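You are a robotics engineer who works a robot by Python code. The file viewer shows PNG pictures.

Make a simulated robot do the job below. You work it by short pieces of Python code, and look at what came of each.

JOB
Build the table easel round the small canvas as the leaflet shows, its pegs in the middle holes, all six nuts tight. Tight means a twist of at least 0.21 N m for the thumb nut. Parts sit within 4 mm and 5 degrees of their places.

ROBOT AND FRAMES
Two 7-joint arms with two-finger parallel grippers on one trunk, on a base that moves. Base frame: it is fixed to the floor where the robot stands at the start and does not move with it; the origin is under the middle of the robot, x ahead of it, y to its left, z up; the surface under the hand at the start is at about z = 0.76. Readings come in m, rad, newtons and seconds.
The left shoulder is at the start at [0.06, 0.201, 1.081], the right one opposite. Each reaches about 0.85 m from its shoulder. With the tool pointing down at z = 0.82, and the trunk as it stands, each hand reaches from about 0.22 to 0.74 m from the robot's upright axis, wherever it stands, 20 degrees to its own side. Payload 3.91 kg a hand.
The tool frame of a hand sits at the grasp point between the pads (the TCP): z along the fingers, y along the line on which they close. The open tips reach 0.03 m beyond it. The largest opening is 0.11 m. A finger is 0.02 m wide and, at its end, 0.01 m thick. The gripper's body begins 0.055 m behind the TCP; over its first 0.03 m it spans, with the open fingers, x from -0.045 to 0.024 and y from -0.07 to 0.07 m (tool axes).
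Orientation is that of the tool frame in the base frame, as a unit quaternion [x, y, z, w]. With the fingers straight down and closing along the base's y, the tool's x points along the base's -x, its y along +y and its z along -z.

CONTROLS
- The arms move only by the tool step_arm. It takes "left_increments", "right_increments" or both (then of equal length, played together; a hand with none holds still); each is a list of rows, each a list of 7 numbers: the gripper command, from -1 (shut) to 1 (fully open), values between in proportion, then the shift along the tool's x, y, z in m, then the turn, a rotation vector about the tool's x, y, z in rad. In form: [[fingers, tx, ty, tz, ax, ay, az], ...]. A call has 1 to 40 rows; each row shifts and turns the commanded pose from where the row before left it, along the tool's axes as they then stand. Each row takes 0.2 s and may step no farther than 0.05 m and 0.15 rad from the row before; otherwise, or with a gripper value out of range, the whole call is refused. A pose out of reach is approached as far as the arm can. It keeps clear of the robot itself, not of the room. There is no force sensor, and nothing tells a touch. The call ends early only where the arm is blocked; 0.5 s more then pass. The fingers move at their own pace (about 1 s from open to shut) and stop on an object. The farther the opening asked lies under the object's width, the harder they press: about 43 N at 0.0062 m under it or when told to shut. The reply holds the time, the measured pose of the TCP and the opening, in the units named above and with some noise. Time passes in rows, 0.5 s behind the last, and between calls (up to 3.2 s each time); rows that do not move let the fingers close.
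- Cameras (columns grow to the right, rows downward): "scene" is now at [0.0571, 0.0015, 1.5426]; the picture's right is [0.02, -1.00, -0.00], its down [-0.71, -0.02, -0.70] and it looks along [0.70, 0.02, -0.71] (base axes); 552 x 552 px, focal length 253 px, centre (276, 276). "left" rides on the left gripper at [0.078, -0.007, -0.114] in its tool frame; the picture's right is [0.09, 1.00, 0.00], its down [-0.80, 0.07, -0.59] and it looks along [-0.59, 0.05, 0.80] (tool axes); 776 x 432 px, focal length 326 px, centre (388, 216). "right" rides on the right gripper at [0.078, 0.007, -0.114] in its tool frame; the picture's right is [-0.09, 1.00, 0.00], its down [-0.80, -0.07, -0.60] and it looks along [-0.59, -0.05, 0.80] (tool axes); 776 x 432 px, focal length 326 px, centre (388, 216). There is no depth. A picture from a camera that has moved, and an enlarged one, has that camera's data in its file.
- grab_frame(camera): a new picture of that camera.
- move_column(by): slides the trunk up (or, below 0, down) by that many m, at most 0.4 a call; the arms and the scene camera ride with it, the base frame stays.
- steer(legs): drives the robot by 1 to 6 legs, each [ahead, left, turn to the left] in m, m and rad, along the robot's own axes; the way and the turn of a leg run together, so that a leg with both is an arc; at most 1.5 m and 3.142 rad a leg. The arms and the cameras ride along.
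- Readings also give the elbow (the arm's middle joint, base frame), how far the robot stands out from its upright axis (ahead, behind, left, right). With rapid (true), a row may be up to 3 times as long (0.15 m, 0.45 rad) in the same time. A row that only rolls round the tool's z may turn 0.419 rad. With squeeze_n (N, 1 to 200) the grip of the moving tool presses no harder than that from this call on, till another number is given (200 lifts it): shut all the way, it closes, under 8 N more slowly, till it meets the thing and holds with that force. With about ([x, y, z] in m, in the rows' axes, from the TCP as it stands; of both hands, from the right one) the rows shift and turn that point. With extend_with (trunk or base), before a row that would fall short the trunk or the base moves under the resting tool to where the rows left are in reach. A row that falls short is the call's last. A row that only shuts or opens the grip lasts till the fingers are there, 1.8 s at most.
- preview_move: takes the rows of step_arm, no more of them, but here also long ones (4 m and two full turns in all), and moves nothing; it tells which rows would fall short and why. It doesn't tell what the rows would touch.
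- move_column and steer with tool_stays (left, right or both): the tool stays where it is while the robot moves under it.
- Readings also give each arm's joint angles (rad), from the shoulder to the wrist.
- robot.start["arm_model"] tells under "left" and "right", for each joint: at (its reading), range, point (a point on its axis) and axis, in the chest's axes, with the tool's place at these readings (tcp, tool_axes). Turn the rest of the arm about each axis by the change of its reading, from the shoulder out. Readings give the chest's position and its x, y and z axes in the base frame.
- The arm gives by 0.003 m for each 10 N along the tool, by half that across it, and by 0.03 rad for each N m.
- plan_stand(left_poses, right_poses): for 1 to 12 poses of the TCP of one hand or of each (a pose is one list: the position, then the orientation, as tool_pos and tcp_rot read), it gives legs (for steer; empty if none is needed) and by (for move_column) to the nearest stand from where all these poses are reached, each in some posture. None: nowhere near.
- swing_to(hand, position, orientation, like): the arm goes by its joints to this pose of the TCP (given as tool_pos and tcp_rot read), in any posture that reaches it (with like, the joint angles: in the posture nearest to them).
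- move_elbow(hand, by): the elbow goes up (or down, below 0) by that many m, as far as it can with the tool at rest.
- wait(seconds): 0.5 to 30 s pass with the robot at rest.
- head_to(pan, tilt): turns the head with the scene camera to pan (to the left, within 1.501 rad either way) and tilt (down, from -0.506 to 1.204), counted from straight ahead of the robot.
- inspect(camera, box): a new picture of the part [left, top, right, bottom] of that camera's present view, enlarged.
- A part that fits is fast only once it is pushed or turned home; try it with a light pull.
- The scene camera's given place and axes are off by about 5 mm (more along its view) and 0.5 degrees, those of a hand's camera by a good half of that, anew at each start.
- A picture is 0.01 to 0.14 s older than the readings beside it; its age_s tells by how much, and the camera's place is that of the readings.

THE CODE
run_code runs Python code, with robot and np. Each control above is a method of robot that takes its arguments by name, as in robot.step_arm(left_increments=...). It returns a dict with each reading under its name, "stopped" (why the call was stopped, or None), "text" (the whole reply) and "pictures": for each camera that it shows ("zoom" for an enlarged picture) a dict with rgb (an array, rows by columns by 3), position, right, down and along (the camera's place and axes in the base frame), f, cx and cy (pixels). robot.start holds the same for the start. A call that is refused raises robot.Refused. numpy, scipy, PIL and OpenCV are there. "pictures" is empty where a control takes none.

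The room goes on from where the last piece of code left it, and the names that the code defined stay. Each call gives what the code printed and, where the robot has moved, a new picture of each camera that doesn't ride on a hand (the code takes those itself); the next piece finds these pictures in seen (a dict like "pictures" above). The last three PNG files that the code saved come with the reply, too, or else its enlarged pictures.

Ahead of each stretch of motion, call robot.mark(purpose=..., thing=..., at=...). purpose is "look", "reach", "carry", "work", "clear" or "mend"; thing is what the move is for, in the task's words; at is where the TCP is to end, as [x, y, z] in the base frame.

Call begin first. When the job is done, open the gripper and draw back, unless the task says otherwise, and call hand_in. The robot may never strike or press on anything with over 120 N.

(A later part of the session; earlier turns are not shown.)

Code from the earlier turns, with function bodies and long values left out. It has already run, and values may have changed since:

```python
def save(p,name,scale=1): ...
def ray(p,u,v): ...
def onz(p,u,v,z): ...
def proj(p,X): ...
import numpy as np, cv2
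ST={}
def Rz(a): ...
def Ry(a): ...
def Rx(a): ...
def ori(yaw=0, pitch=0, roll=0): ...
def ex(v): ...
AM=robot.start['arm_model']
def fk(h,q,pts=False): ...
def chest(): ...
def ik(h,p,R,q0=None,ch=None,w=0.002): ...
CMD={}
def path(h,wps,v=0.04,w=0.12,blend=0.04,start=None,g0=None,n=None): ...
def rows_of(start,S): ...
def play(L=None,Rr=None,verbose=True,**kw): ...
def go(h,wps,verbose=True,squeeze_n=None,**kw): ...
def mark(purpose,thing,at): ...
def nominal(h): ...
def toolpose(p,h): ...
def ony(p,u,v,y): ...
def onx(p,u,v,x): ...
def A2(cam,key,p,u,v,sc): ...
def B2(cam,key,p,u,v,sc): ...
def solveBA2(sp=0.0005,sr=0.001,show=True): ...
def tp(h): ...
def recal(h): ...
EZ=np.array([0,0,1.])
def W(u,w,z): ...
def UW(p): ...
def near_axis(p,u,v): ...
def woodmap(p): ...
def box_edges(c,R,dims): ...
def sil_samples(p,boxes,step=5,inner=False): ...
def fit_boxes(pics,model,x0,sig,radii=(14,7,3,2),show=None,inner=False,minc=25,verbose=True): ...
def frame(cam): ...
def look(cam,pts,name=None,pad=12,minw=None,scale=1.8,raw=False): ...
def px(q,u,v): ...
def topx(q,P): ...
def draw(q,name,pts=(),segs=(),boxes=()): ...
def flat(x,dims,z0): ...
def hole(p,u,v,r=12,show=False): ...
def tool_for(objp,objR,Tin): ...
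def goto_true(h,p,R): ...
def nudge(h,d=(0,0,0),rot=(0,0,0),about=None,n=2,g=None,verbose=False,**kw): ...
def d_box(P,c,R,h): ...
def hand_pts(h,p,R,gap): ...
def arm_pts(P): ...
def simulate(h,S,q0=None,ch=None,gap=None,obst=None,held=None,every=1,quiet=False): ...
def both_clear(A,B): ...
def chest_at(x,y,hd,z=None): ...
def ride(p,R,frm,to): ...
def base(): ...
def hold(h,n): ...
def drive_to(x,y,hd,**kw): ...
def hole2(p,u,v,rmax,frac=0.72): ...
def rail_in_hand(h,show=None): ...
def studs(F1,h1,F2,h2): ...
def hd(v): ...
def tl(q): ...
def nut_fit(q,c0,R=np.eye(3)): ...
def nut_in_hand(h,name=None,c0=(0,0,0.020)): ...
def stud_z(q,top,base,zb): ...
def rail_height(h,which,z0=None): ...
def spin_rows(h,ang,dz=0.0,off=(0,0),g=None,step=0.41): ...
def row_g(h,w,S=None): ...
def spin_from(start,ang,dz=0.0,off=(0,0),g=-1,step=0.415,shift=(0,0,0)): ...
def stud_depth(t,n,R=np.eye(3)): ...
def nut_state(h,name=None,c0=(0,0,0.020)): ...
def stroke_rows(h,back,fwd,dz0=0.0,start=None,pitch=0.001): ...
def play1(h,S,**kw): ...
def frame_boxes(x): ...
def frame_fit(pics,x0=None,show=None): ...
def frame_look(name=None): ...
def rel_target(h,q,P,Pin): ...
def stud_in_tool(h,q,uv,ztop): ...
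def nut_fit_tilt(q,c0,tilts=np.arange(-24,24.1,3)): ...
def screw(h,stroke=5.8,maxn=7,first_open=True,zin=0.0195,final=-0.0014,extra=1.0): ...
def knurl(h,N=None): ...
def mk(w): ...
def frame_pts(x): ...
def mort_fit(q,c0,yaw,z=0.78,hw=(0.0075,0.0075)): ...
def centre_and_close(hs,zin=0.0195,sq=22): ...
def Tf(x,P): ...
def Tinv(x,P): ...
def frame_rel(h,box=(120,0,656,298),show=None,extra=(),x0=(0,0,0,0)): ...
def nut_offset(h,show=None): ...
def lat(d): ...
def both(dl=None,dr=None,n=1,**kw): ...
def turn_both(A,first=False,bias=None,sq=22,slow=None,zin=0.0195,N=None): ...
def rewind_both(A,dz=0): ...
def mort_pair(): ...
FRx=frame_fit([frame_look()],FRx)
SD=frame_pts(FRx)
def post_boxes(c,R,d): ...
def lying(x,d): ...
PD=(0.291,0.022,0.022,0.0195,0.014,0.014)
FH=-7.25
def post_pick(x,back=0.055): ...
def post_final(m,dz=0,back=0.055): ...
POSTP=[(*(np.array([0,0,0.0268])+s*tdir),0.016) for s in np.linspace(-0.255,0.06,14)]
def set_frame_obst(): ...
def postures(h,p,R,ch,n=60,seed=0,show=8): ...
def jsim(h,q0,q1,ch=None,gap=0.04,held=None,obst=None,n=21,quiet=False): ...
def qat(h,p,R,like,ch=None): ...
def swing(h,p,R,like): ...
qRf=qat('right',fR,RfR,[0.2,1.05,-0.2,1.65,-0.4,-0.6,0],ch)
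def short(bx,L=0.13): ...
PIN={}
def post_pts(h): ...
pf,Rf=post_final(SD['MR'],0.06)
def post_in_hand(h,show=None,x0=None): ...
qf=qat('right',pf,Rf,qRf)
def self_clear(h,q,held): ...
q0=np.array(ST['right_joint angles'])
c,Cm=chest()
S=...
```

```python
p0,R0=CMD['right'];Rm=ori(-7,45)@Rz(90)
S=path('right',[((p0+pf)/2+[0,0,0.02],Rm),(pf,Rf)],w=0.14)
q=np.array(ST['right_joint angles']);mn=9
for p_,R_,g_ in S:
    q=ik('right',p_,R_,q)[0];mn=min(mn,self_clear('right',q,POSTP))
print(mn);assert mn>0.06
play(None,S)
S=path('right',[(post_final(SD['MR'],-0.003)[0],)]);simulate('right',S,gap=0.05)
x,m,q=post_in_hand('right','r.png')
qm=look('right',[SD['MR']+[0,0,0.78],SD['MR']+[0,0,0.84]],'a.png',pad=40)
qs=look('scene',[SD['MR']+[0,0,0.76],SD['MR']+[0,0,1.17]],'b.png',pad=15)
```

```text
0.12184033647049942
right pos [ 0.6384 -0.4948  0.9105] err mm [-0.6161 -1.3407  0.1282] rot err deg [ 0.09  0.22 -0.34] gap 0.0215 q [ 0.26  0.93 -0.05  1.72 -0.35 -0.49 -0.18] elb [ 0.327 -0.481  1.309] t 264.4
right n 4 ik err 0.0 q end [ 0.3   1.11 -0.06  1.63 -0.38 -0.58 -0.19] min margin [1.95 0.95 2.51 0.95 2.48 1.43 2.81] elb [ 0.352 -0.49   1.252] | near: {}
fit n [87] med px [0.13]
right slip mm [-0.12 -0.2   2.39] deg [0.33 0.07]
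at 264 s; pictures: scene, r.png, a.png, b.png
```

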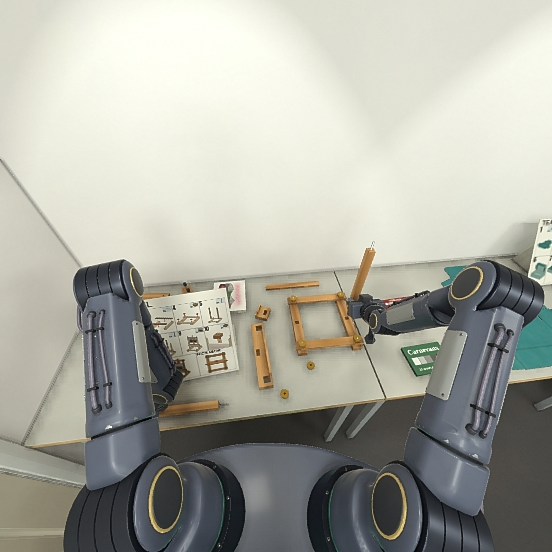

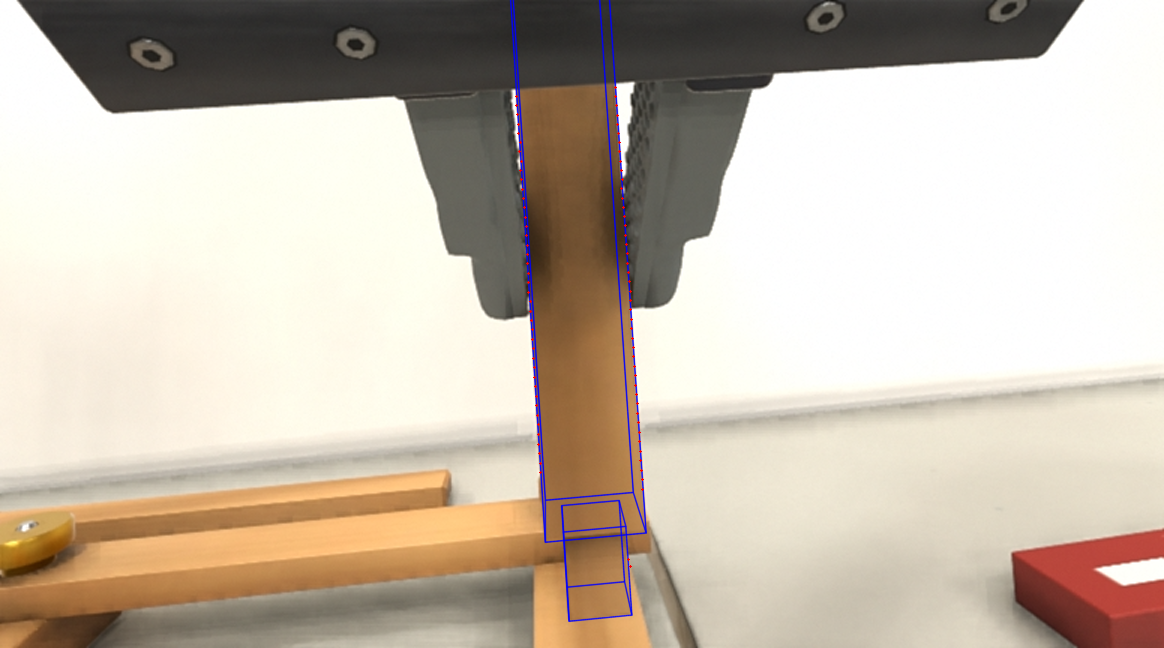

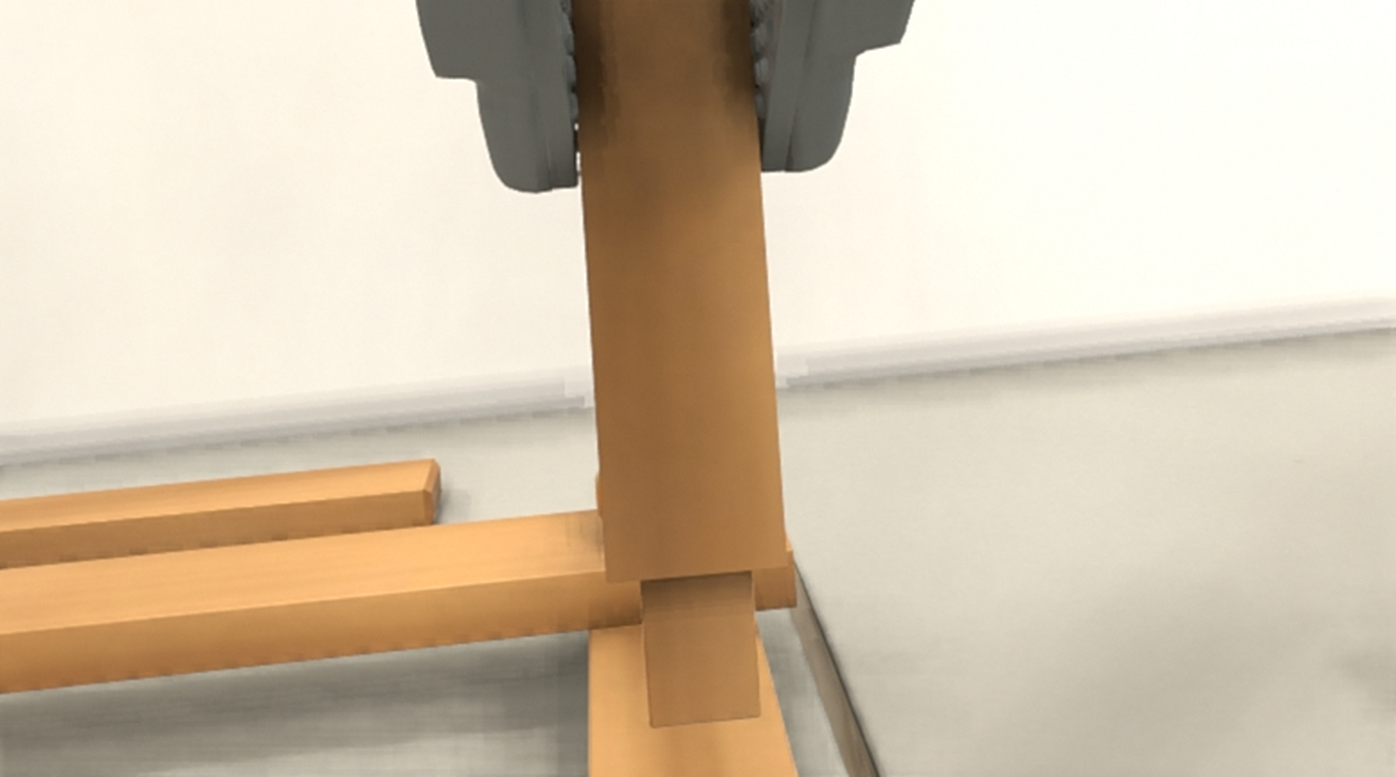

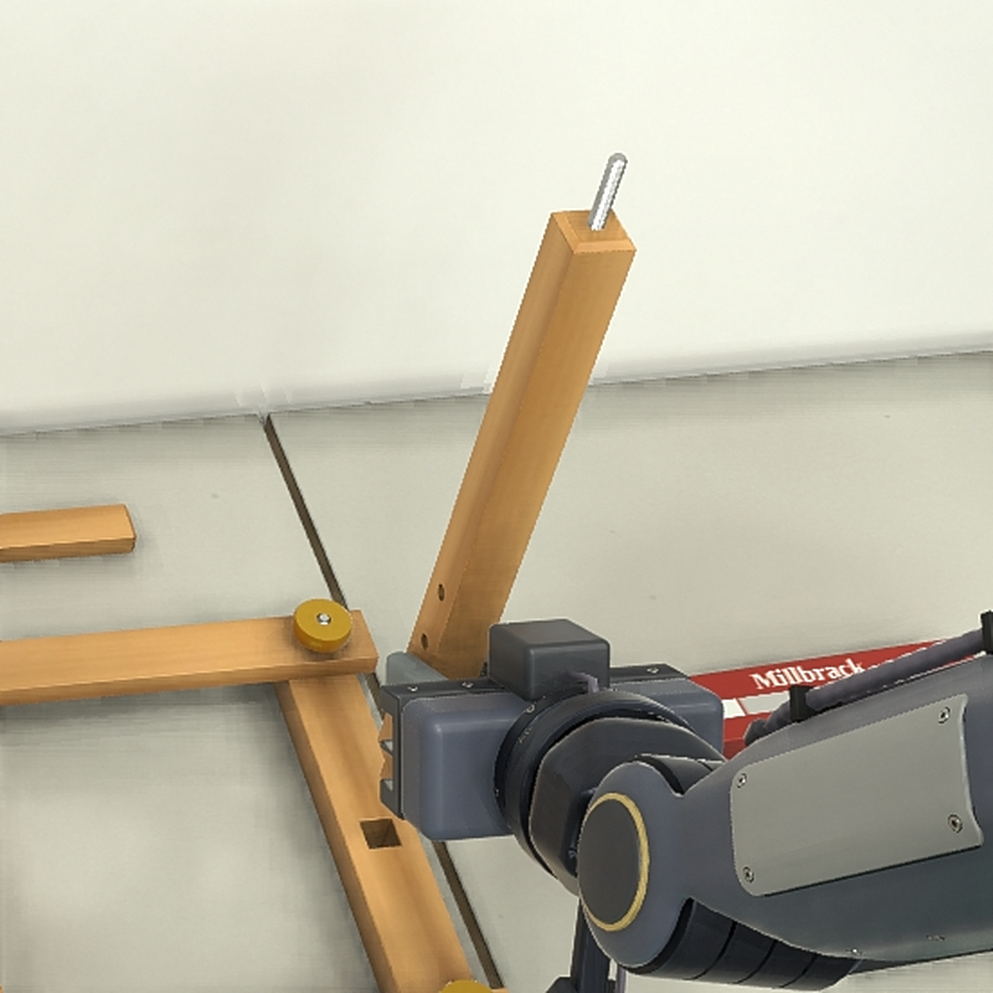

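```python
qsm=look('scene',[SD['MR']+[0,0,0.78]],minw=60);cm,sz=mort_fit(qsm,SD['MR'],FH);print('mortise by scene',cm,sz)
q0h=look('right',[SD['MR']+[0,0,0.78],SD['MR']+[0,0,0.84]],None,pad=40);Q0H=q0h;Q0S=qs
Rf=ori(FH,55);c,R=PIN['right']
tgt=np.r_[SD['MR'][:2],0.78+0.0195+0.004]-Rf@c
print(tgt,CMD['right'][0])
go('right',[(tgt,Rf)],v=0.015,blend=0.01)
qm=look('right',[SD['MR']+[0,0,0.775],SD['MR']+[0,0,0.81]],'a.png',pad=10)
qw=look('right',[SD['MR']+[0,0,0.775],SD['MR']+[0,0,0.86]],'r.png',pad=60)
draw(qw,'r.png',boxes=frame_boxes(FRx))
qs=look('scene',[SD['MR']+[0,0,0.78]],'b.png',minw=60)
```

```text
mortise by scene [ 0.6606 -0.4963  0.78  ] [0.0149 0.0151]
[ 0.6383 -0.4937  0.8754] [ 0.639  -0.4935  0.9104]
right pos [ 0.6376 -0.4933  0.8744] err mm [-0.7396  0.4128 -0.9544] rot err deg [ 0.19  0.21 -0.29] gap 0.0215 q [ 0.28  1.02 -0.05  1.68 -0.36 -0.55 -0.19] elb [ 0.339 -0.483  1.275] t 266.2
at 266 s; pictures: scene, a.png, r.png, b.png
```

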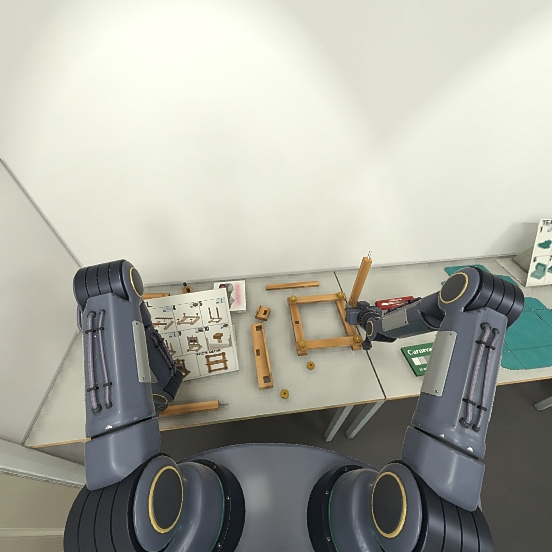

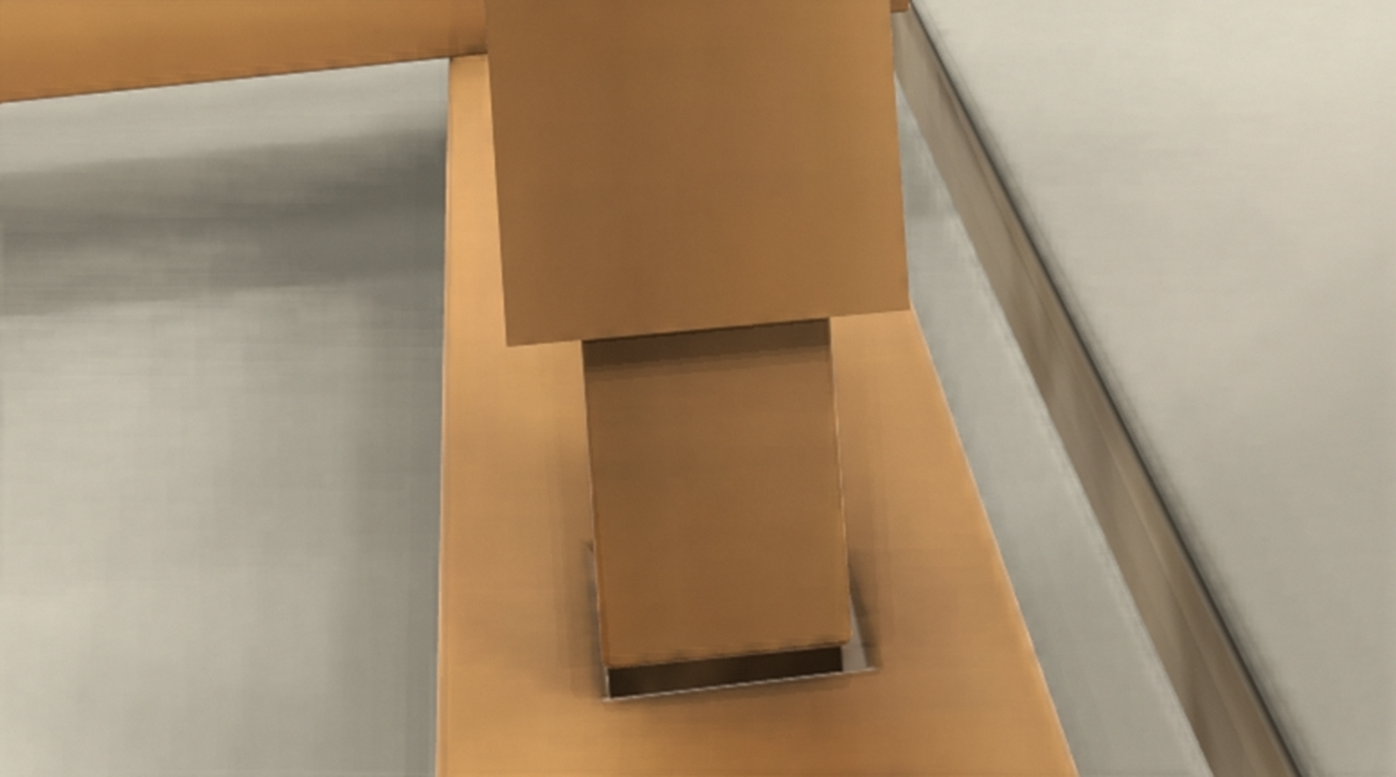

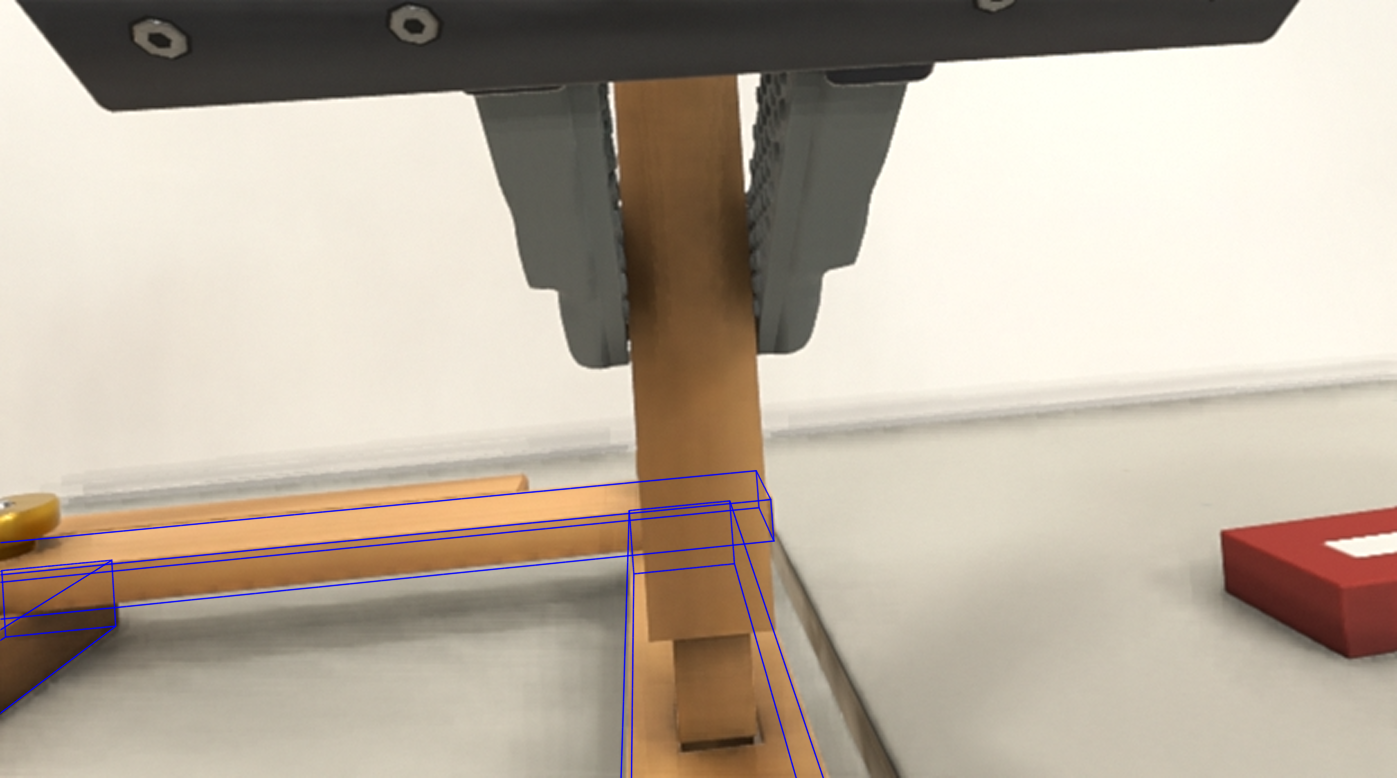

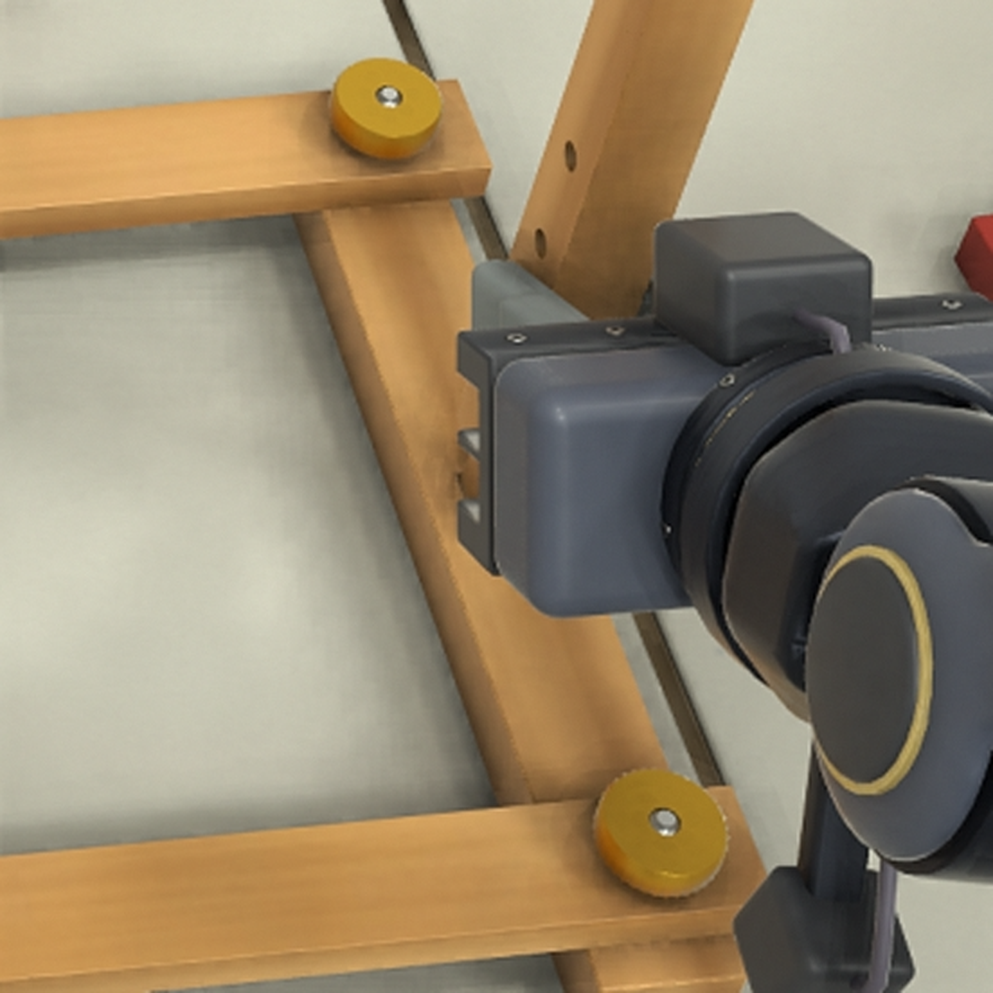

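```python
FU=Rz(FH)[:,0];FW=Rz(FH)[:,1]
def FC(P,m): d=np.array(P)-np.r_[SD[m][:2],0.78];return (np.array([d@FU,d@FW,d[2]])*1000).round(2)
print('mortise corners',FC(onz(*px(qm,600,701),0.78),'MR'),FC(onz(*px(qm,878,669),0.78),'MR'))
a,A=toolpose(qm['raw'],'right');c,R=PIN['right'];tip=a+A@(c+R[:,0]*0.0195);print('tip',FC(tip,'MR'),'cam',FC(qm['position'],'MR'),'axis',(A@R[:,0])@np.array([FU,FW,EZ]).T)
def onplane(p,u,v,P0,n):
    o,d=ray(p,u,v) if isinstance(ray(p,u,v),tuple) else (np.array(p['position']),ray(p,u,v));return o+d*((np.array(P0)-o)@n)/(d@n)
for uv in((607,668),(851,643)): print(FC(onplane(*px(qm,*uv),tip-FU*0.007,FU),'MR'))
for uv in((507,346),(909,309)): print(FC(onplane(*px(qm,*uv),tip-FU*0.011,FU),'MR'))
def fmodel(x):
    return [(np.r_[SD['MR'][:2],0.78]+Rz(x[3])@(c_-np.r_[SD['MR'][:2],0.78])+x[0]*FU+x[1]*FW+x[2]*EZ,Rz(x[3])@R_,d_) for c_,R_,d_ in frame_boxes(FRx)]
for i in range(3):
    qq=look('right',[SD['MR']+[0,0,0.775],SD['MR']+[0,0,0.86]],None,pad=100);a,A=toolpose(qq['raw'],'right')
    x=fit_boxes([qq],fmodel,[0,0,0,0],[0.003,0.003,0.003,0.5],radii=(4,3,2),show='a.png',inner=True)
    print(x[:3]*1000,x[3],'tip rel',FC(a+A@(c+R[:,0]*0.0195),'MR')-x[:3]*1000)
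```

```text
mortise corners [-5.49  6.87  0.  ] [-5.47 -8.84  0.  ]
tip [-0.11 -0.38  2.71] cam [-160.96    7.01   93.6 ] axis [-0.0051  0.0097 -0.9999]
[-7.11  6.35  2.72]
[-7.11 -7.27  2.57]
[-11.11  10.48  22.74]
[-11.11 -11.43  22.45]
fit n [186] med px [0.54]
[ 2.6471 -0.8042  0.0692] 0.039164690161189786 tip rel [-2.7571  0.4242  2.6408]
fit n [186] med px [0.54]
[ 2.6726 -0.8042  0.0787] 0.045568408921672535 tip rel [-2.7826  0.4242  2.6313]
fit n [187] med px [0.53]
[ 2.6298 -0.8044  0.0738] 0.04177631001658629 tip rel [-2.7398  0.4244  2.6362]
at 266 s; pictures: a.png
```

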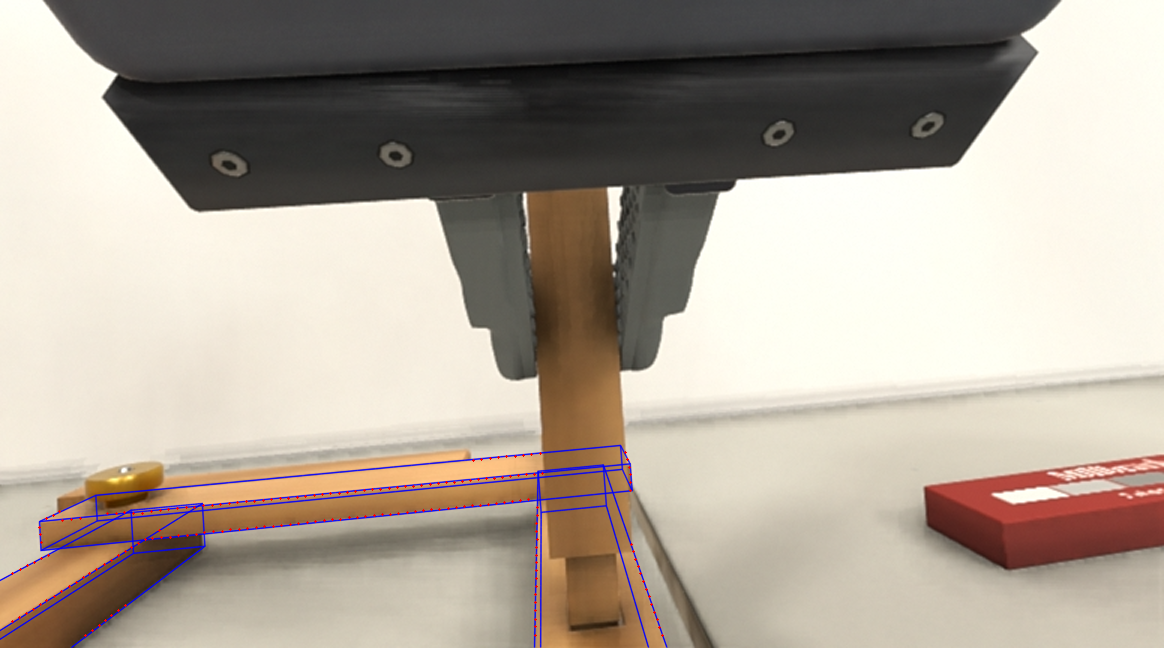

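```python
def upright(x,m):
    """x: u,w,z of the shoulder from the mortise, tilt toward u, toward w (deg), yaw"""
    Q=Rz(FH+x[5])@Ry(x[3])@Rx(-x[4]);R=Q@np.array([[0,0,1.],[0,1,0],[-1,0,0]]);return post_boxes(np.r_[SD[m][:2],0.78]+x[0]*FU+x[1]*FW+x[2]*EZ,R,PD)
for nm,q,z0 in(('high',Q0S,0.0575),('now',look('scene',[SD['MR']+[0,0,0.76],SD['MR']+[0,0,1.12]],None,pad=8),0.022)):
    for tu in(0.1,):
        x=fit_boxes([q],lambda x:upright(x,'MR')[:1],[0,-0.0002,z0,0.3,-0.4,0],[0.003,0.0001,0.002,0.5,0.5,0.3],radii=(7,3,2),show='b.png',inner=False);print(nm,x[:3]*1000,x[3:])
qh=look('scene',[SD['MR']+[0,0,0.9]],'a.png',minw=60)
for z in(0.078,0.108):
    P=np.r_[SD['MR'][:2],0.78+0.022+z]+FW*0.011;uv=proj(qh,P);c_=hole(qh,*uv,r=14);print(z,FC(onplane(qh,*c_,P-FW*0.0004,FW),'MR'))
xf=frame_fit([look('scene',[SD[k]+[0,0,0.78] for k in SD],None,pad=10)]);print(xf-FRx)
```

```text
fit n [103] med px [0.06]
high [-2.117  -0.2014 57.5707] [ 0.4396 -0.3337 -3.3412]
fit n [113] med px [0.04]
now [-1.4251 -0.2004 21.6178] [ 0.2886 -0.3534 -2.5562]
0.078 [-1.97 10.6  99.26]
0.108 [ -1.78  10.6  131.03]
fit n [575] med px [0.3]
right foot [ 0.7121 -0.4197] -7.11
left foot [ 0.715  -0.2192] -7.45
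rear rail [ 0.818 -0.322] 83.14
front rail [ 0.609  -0.3177] 82.91
[ 0.0001 -0.0003  0.0667  0.0001 -0.0003  0.0405 -0.     -0.0005  0.0731  0.0002 -0.0004  0.0994]
at 266 s; pictures: b.png, a.png
```

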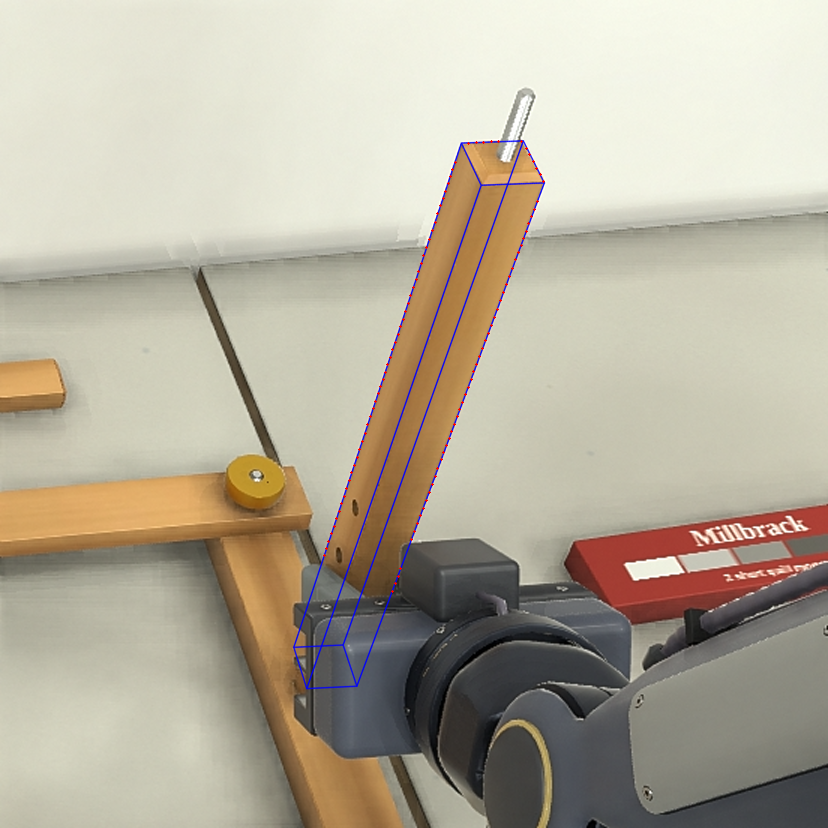

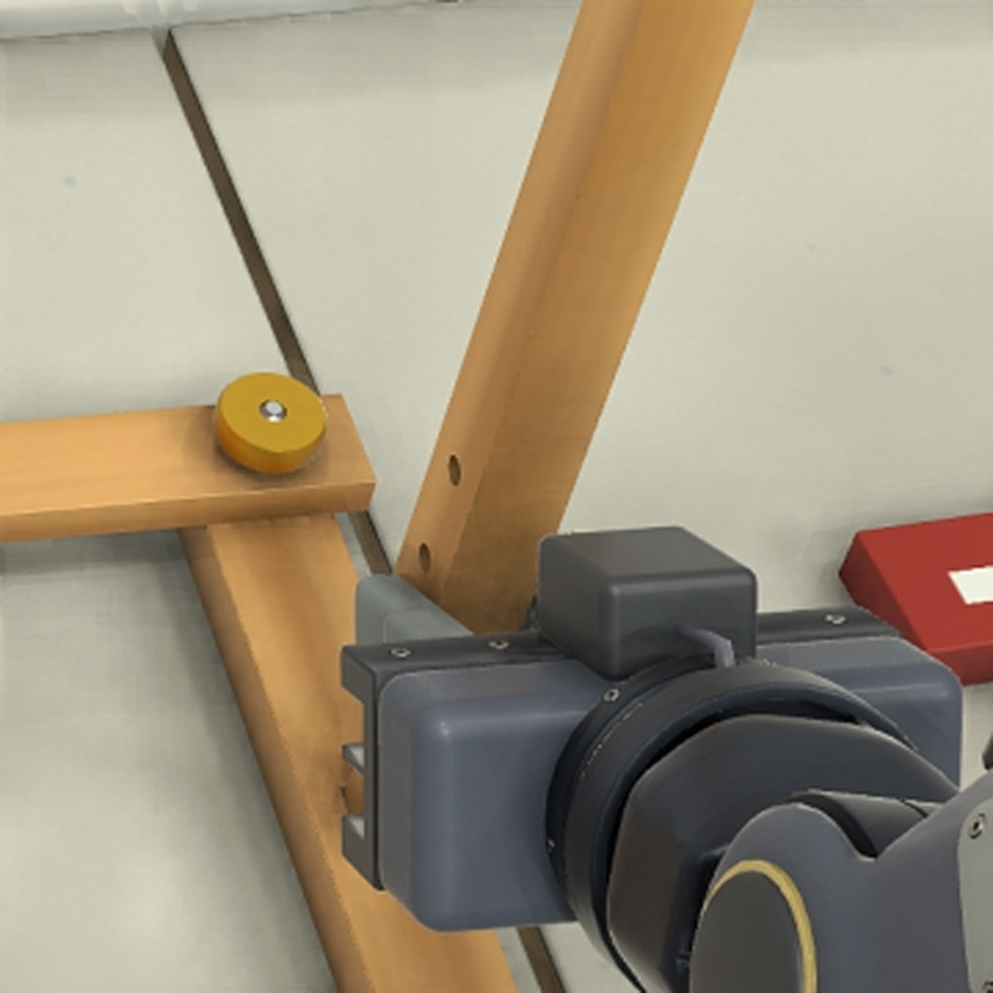

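```python
p0=CMD['right'][0]+0.0023*FU-0.00045*FW
S=path('right',[(p0,)],blend=0,n=1)+path('right',[(p0-[0,0,0.007],)],blend=0,n=3,start=(p0,Rf))
play(None,S)
def post_check(h,m,name='a.png'):
    q=look(h,[SD[m]+[0,0,0.775],SD[m]+[0,0,0.805]],name,pad=10)
    qq=look(h,[SD[m]+[0,0,0.775],SD[m]+[0,0,0.86]],None,pad=100);a,A=toolpose(qq['raw'],h);c,R=PIN[h]
    O=np.r_[SD[m][:2],0.78]
    def fm(x): return [(O+Rz(x[3])@(c_-O)+x[0]*FU+x[1]*FW+x[2]*EZ,Rz(x[3])@R_,d_) for c_,R_,d_ in frame_boxes(FRx)]
    x=fit_boxes([qq],fm,[0.001,0,0,0],[0.003,0.003,0.003,0.5],radii=(7,4,3,2),inner=True)
    print('frame',(x[:3]*1000).round(2),round(x[3],2),'tip rel',(FC(a+A@(c+R[:,0]*0.0195),m)-x[:3]*1000).round(2),'cmd tip z',round((CMD[h][0]+CMD[h][1]@(c+R[:,0]*0.0195))[2]*1000-780,2));return q
qm=post_check('right','MR')
```

```text
right pos [ 0.6412 -0.495   0.8728] err mm [ 0.6356 -0.5505  4.4456] rot err deg [ 0.22 -0.15 -0.38] gap 0.0215 q [ 0.29  1.04 -0.05  1.67 -0.37 -0.55 -0.19] elb [ 0.343 -0.483  1.274] t 267.2
fit n [189] med px [0.52]
frame [3.18 0.01 1.39] 0.09 tip rel [ 0.1   0.35 -1.06] cmd tip z -3.0
at 267 s; pictures: scene, a.png
```

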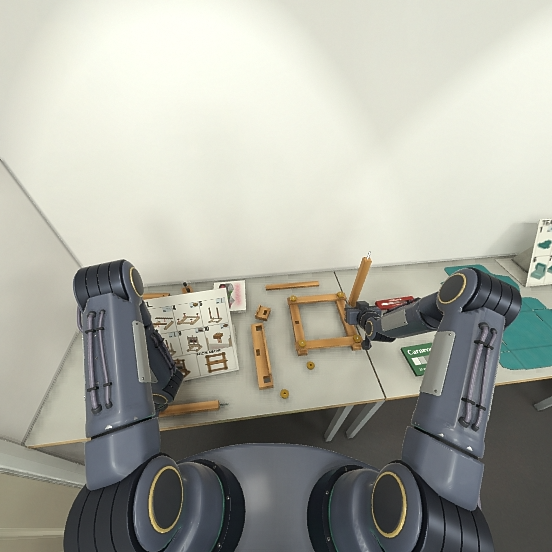

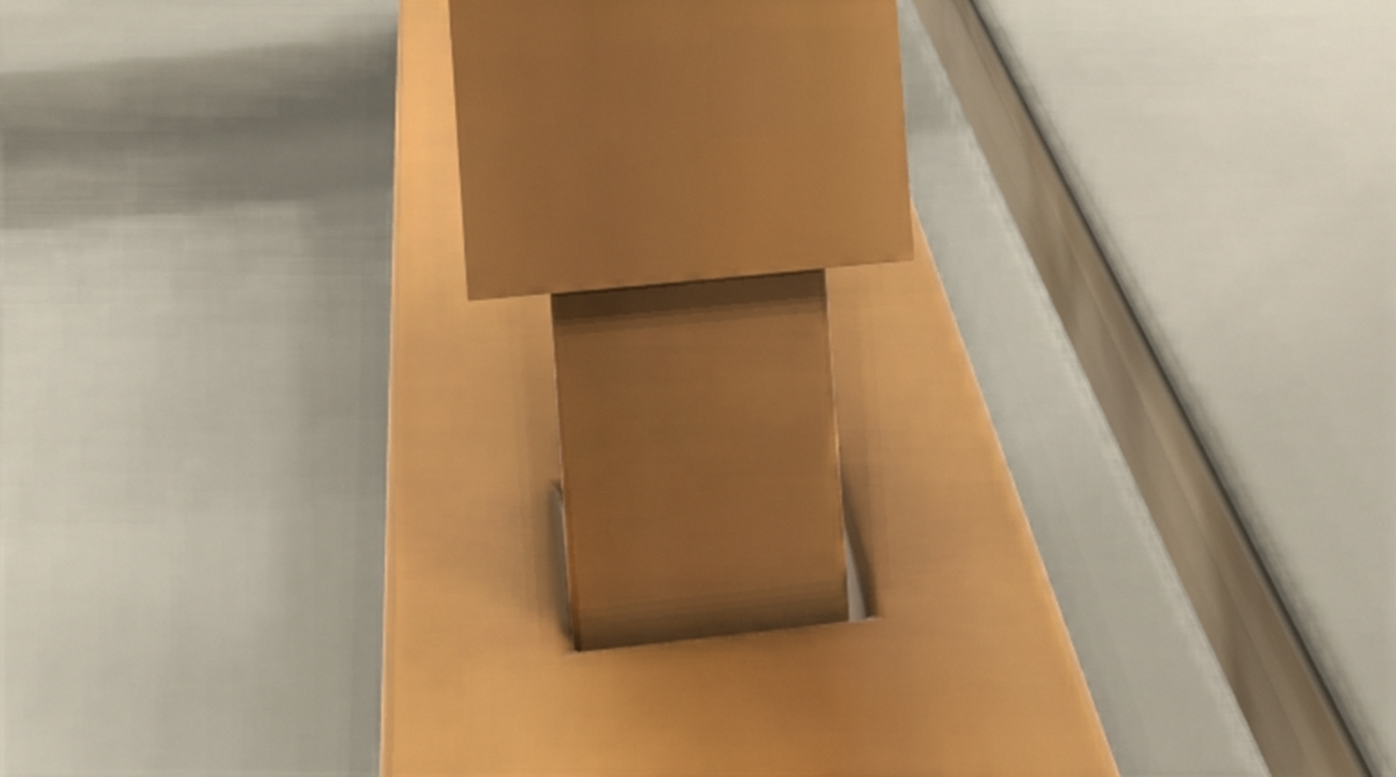

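```python
nudge('right',-0.0006*FW+[0,0,-0.002],n=2,verbose=True)
qm=post_check('right','MR')
```

```text
right pos [ 0.6415 -0.4948  0.8675] err mm [1.0113 0.2447 1.1456] rot err deg [0.17 0.11 0.23] gap 0.0215 q [ 0.3   1.05 -0.04  1.66 -0.39 -0.55 -0.18] elb [ 0.344 -0.486  1.272] t 267.8
fit n [199] med px [0.54]
frame [2.31 0.19 0.46] 0.11 tip rel [-0.06  0.25 -5.56] cmd tip z -5.0
at 268 s; pictures: scene, a.png
```

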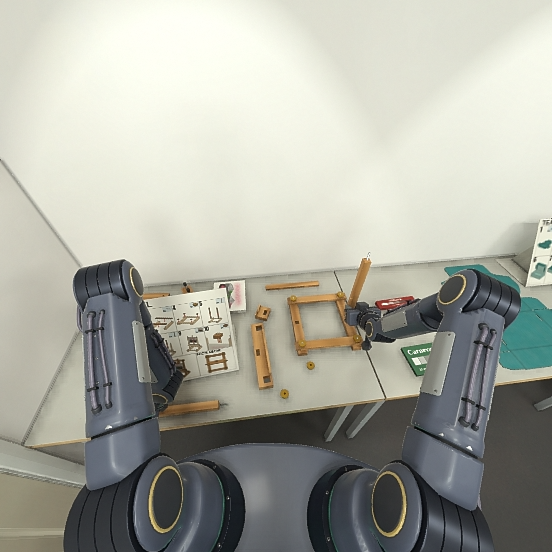

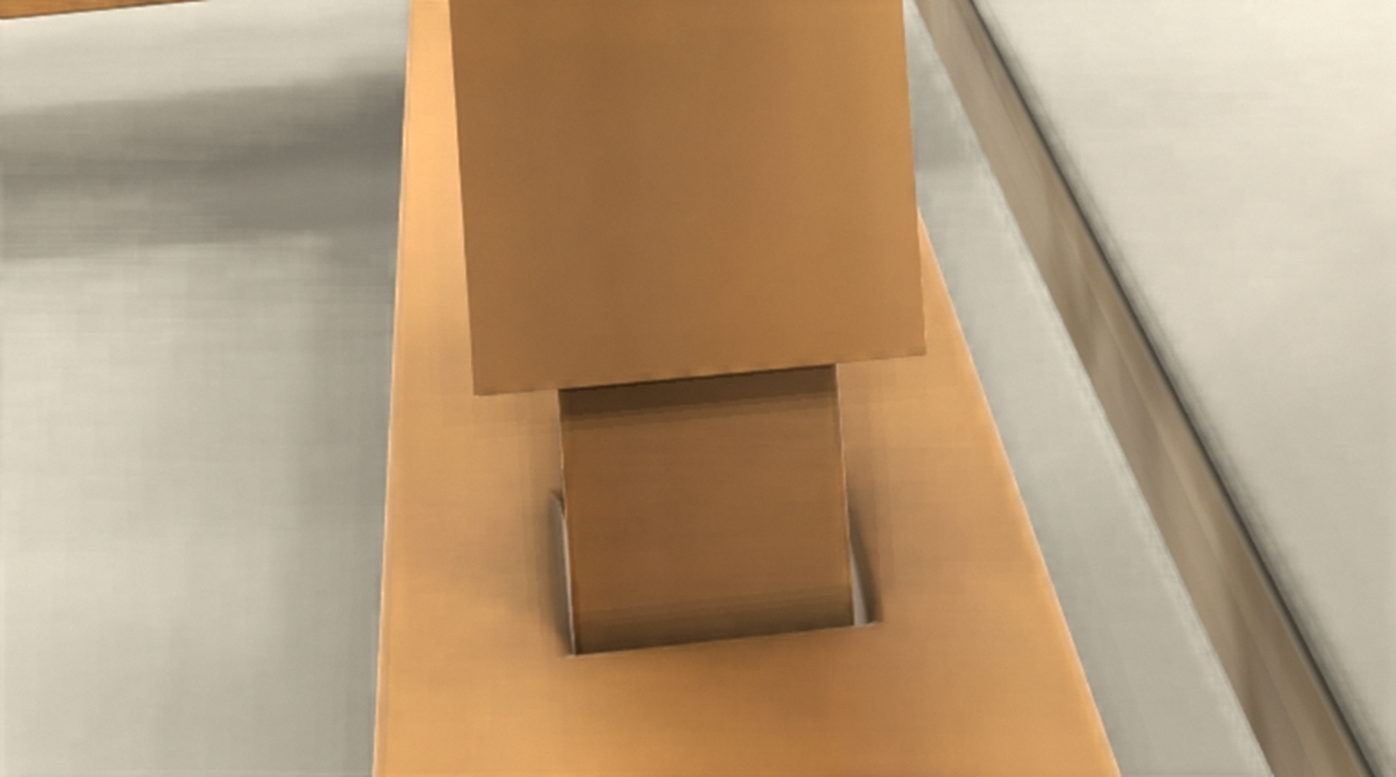

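```python
mark('work','post',CMD['right'][0]-[0,0,0.017])
nudge('right',-0.0002*FW+[0,0,-0.017],n=6,verbose=True)
qm=post_check('right','MR')
```

```text
right pos [ 0.6398 -0.4942  0.8529] err mm [-0.6635  1.0431  3.5456] rot err deg [ 0.1  -0.29  0.07] gap 0.0215 q [ 0.31  1.09 -0.04  1.64 -0.4  -0.57 -0.18] elb [ 0.348 -0.49   1.254] t 269.2
fit n [245] med px [0.44]
frame [2.44 0.53 0.1 ] 0.14 tip rel [ -0.13  -0.13 -19.54] cmd tip z -22.0
at 269 s; pictures: scene, a.png
```

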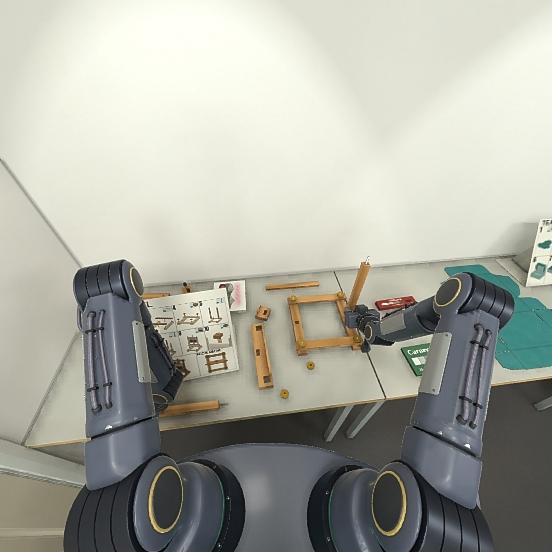

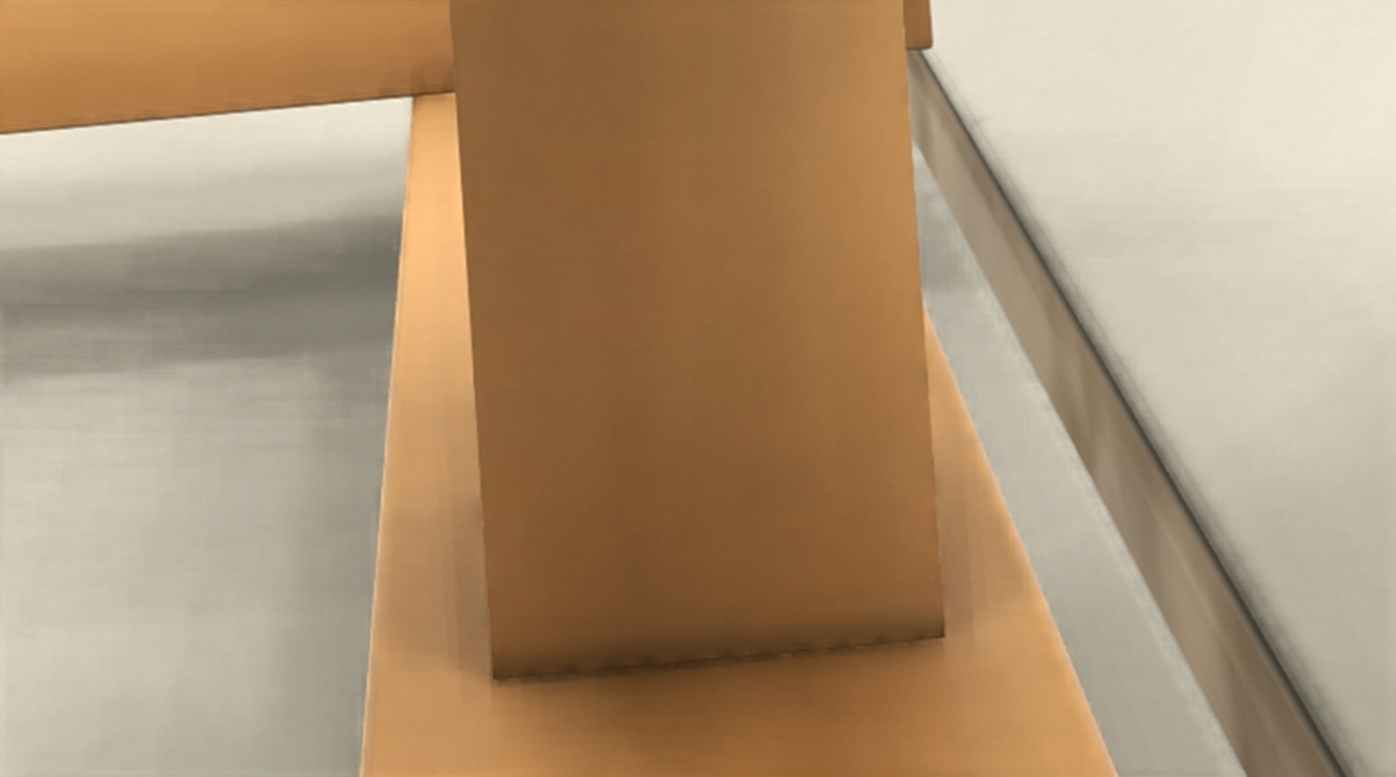

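```python
pseat=CMD['right'][0].copy()
nudge('right',[0,0,0.0055],n=2,verbose=True)
qm=post_check('right','MR')
```

```text
right pos [ 0.6409 -0.4949  0.8555] err mm [0.4365 0.3431 0.6456] rot err deg [0.17 0.01 0.23] gap 0.0215 q [ 0.31  1.08 -0.04  1.64 -0.39 -0.56 -0.18] elb [ 0.349 -0.492  1.26 ] t 270.1
fit n [259] med px [0.48]
frame [ 3.41 -0.64  1.45] 0.11 tip rel [ -0.42  -0.2  -18.29] cmd tip z -16.5
at 270 s; pictures: scene, a.png
```

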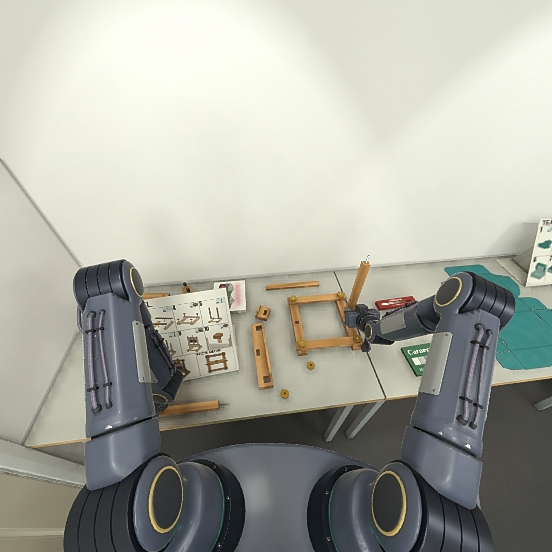

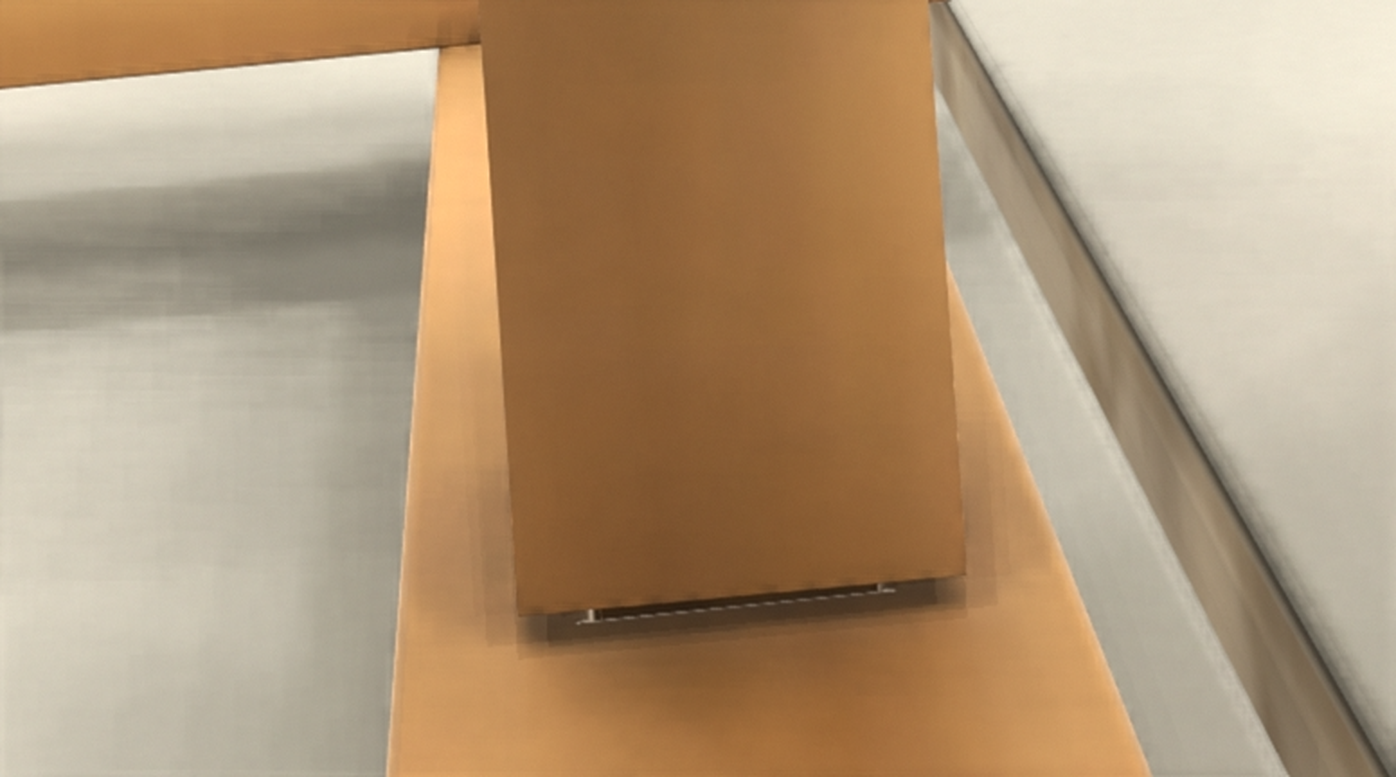

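```python
go('right',[(pseat-[0,0,0.002],)],blend=0,n=2)
qm=post_check('right','MR')
q2=look('right',[SD['MR']+[0,0,0.78]-FU*0.011],'b.png',minw=100)
```

```text
right pos [ 0.6398 -0.4936  0.8524] err mm [-0.6635  1.6431  5.0456] rot err deg [ 0.09 -0.29  0.33] gap 0.0215 q [ 0.31  1.09 -0.04  1.64 -0.4  -0.57 -0.19] elb [ 0.345 -0.49   1.254] t 270.6
fit n [256] med px [0.47]
frame [2.13 0.94 0.57] 0.23 tip rel [  0.18  -0.19 -19.65] cmd tip z -24.0
at 271 s; pictures: scene, a.png, b.png
```

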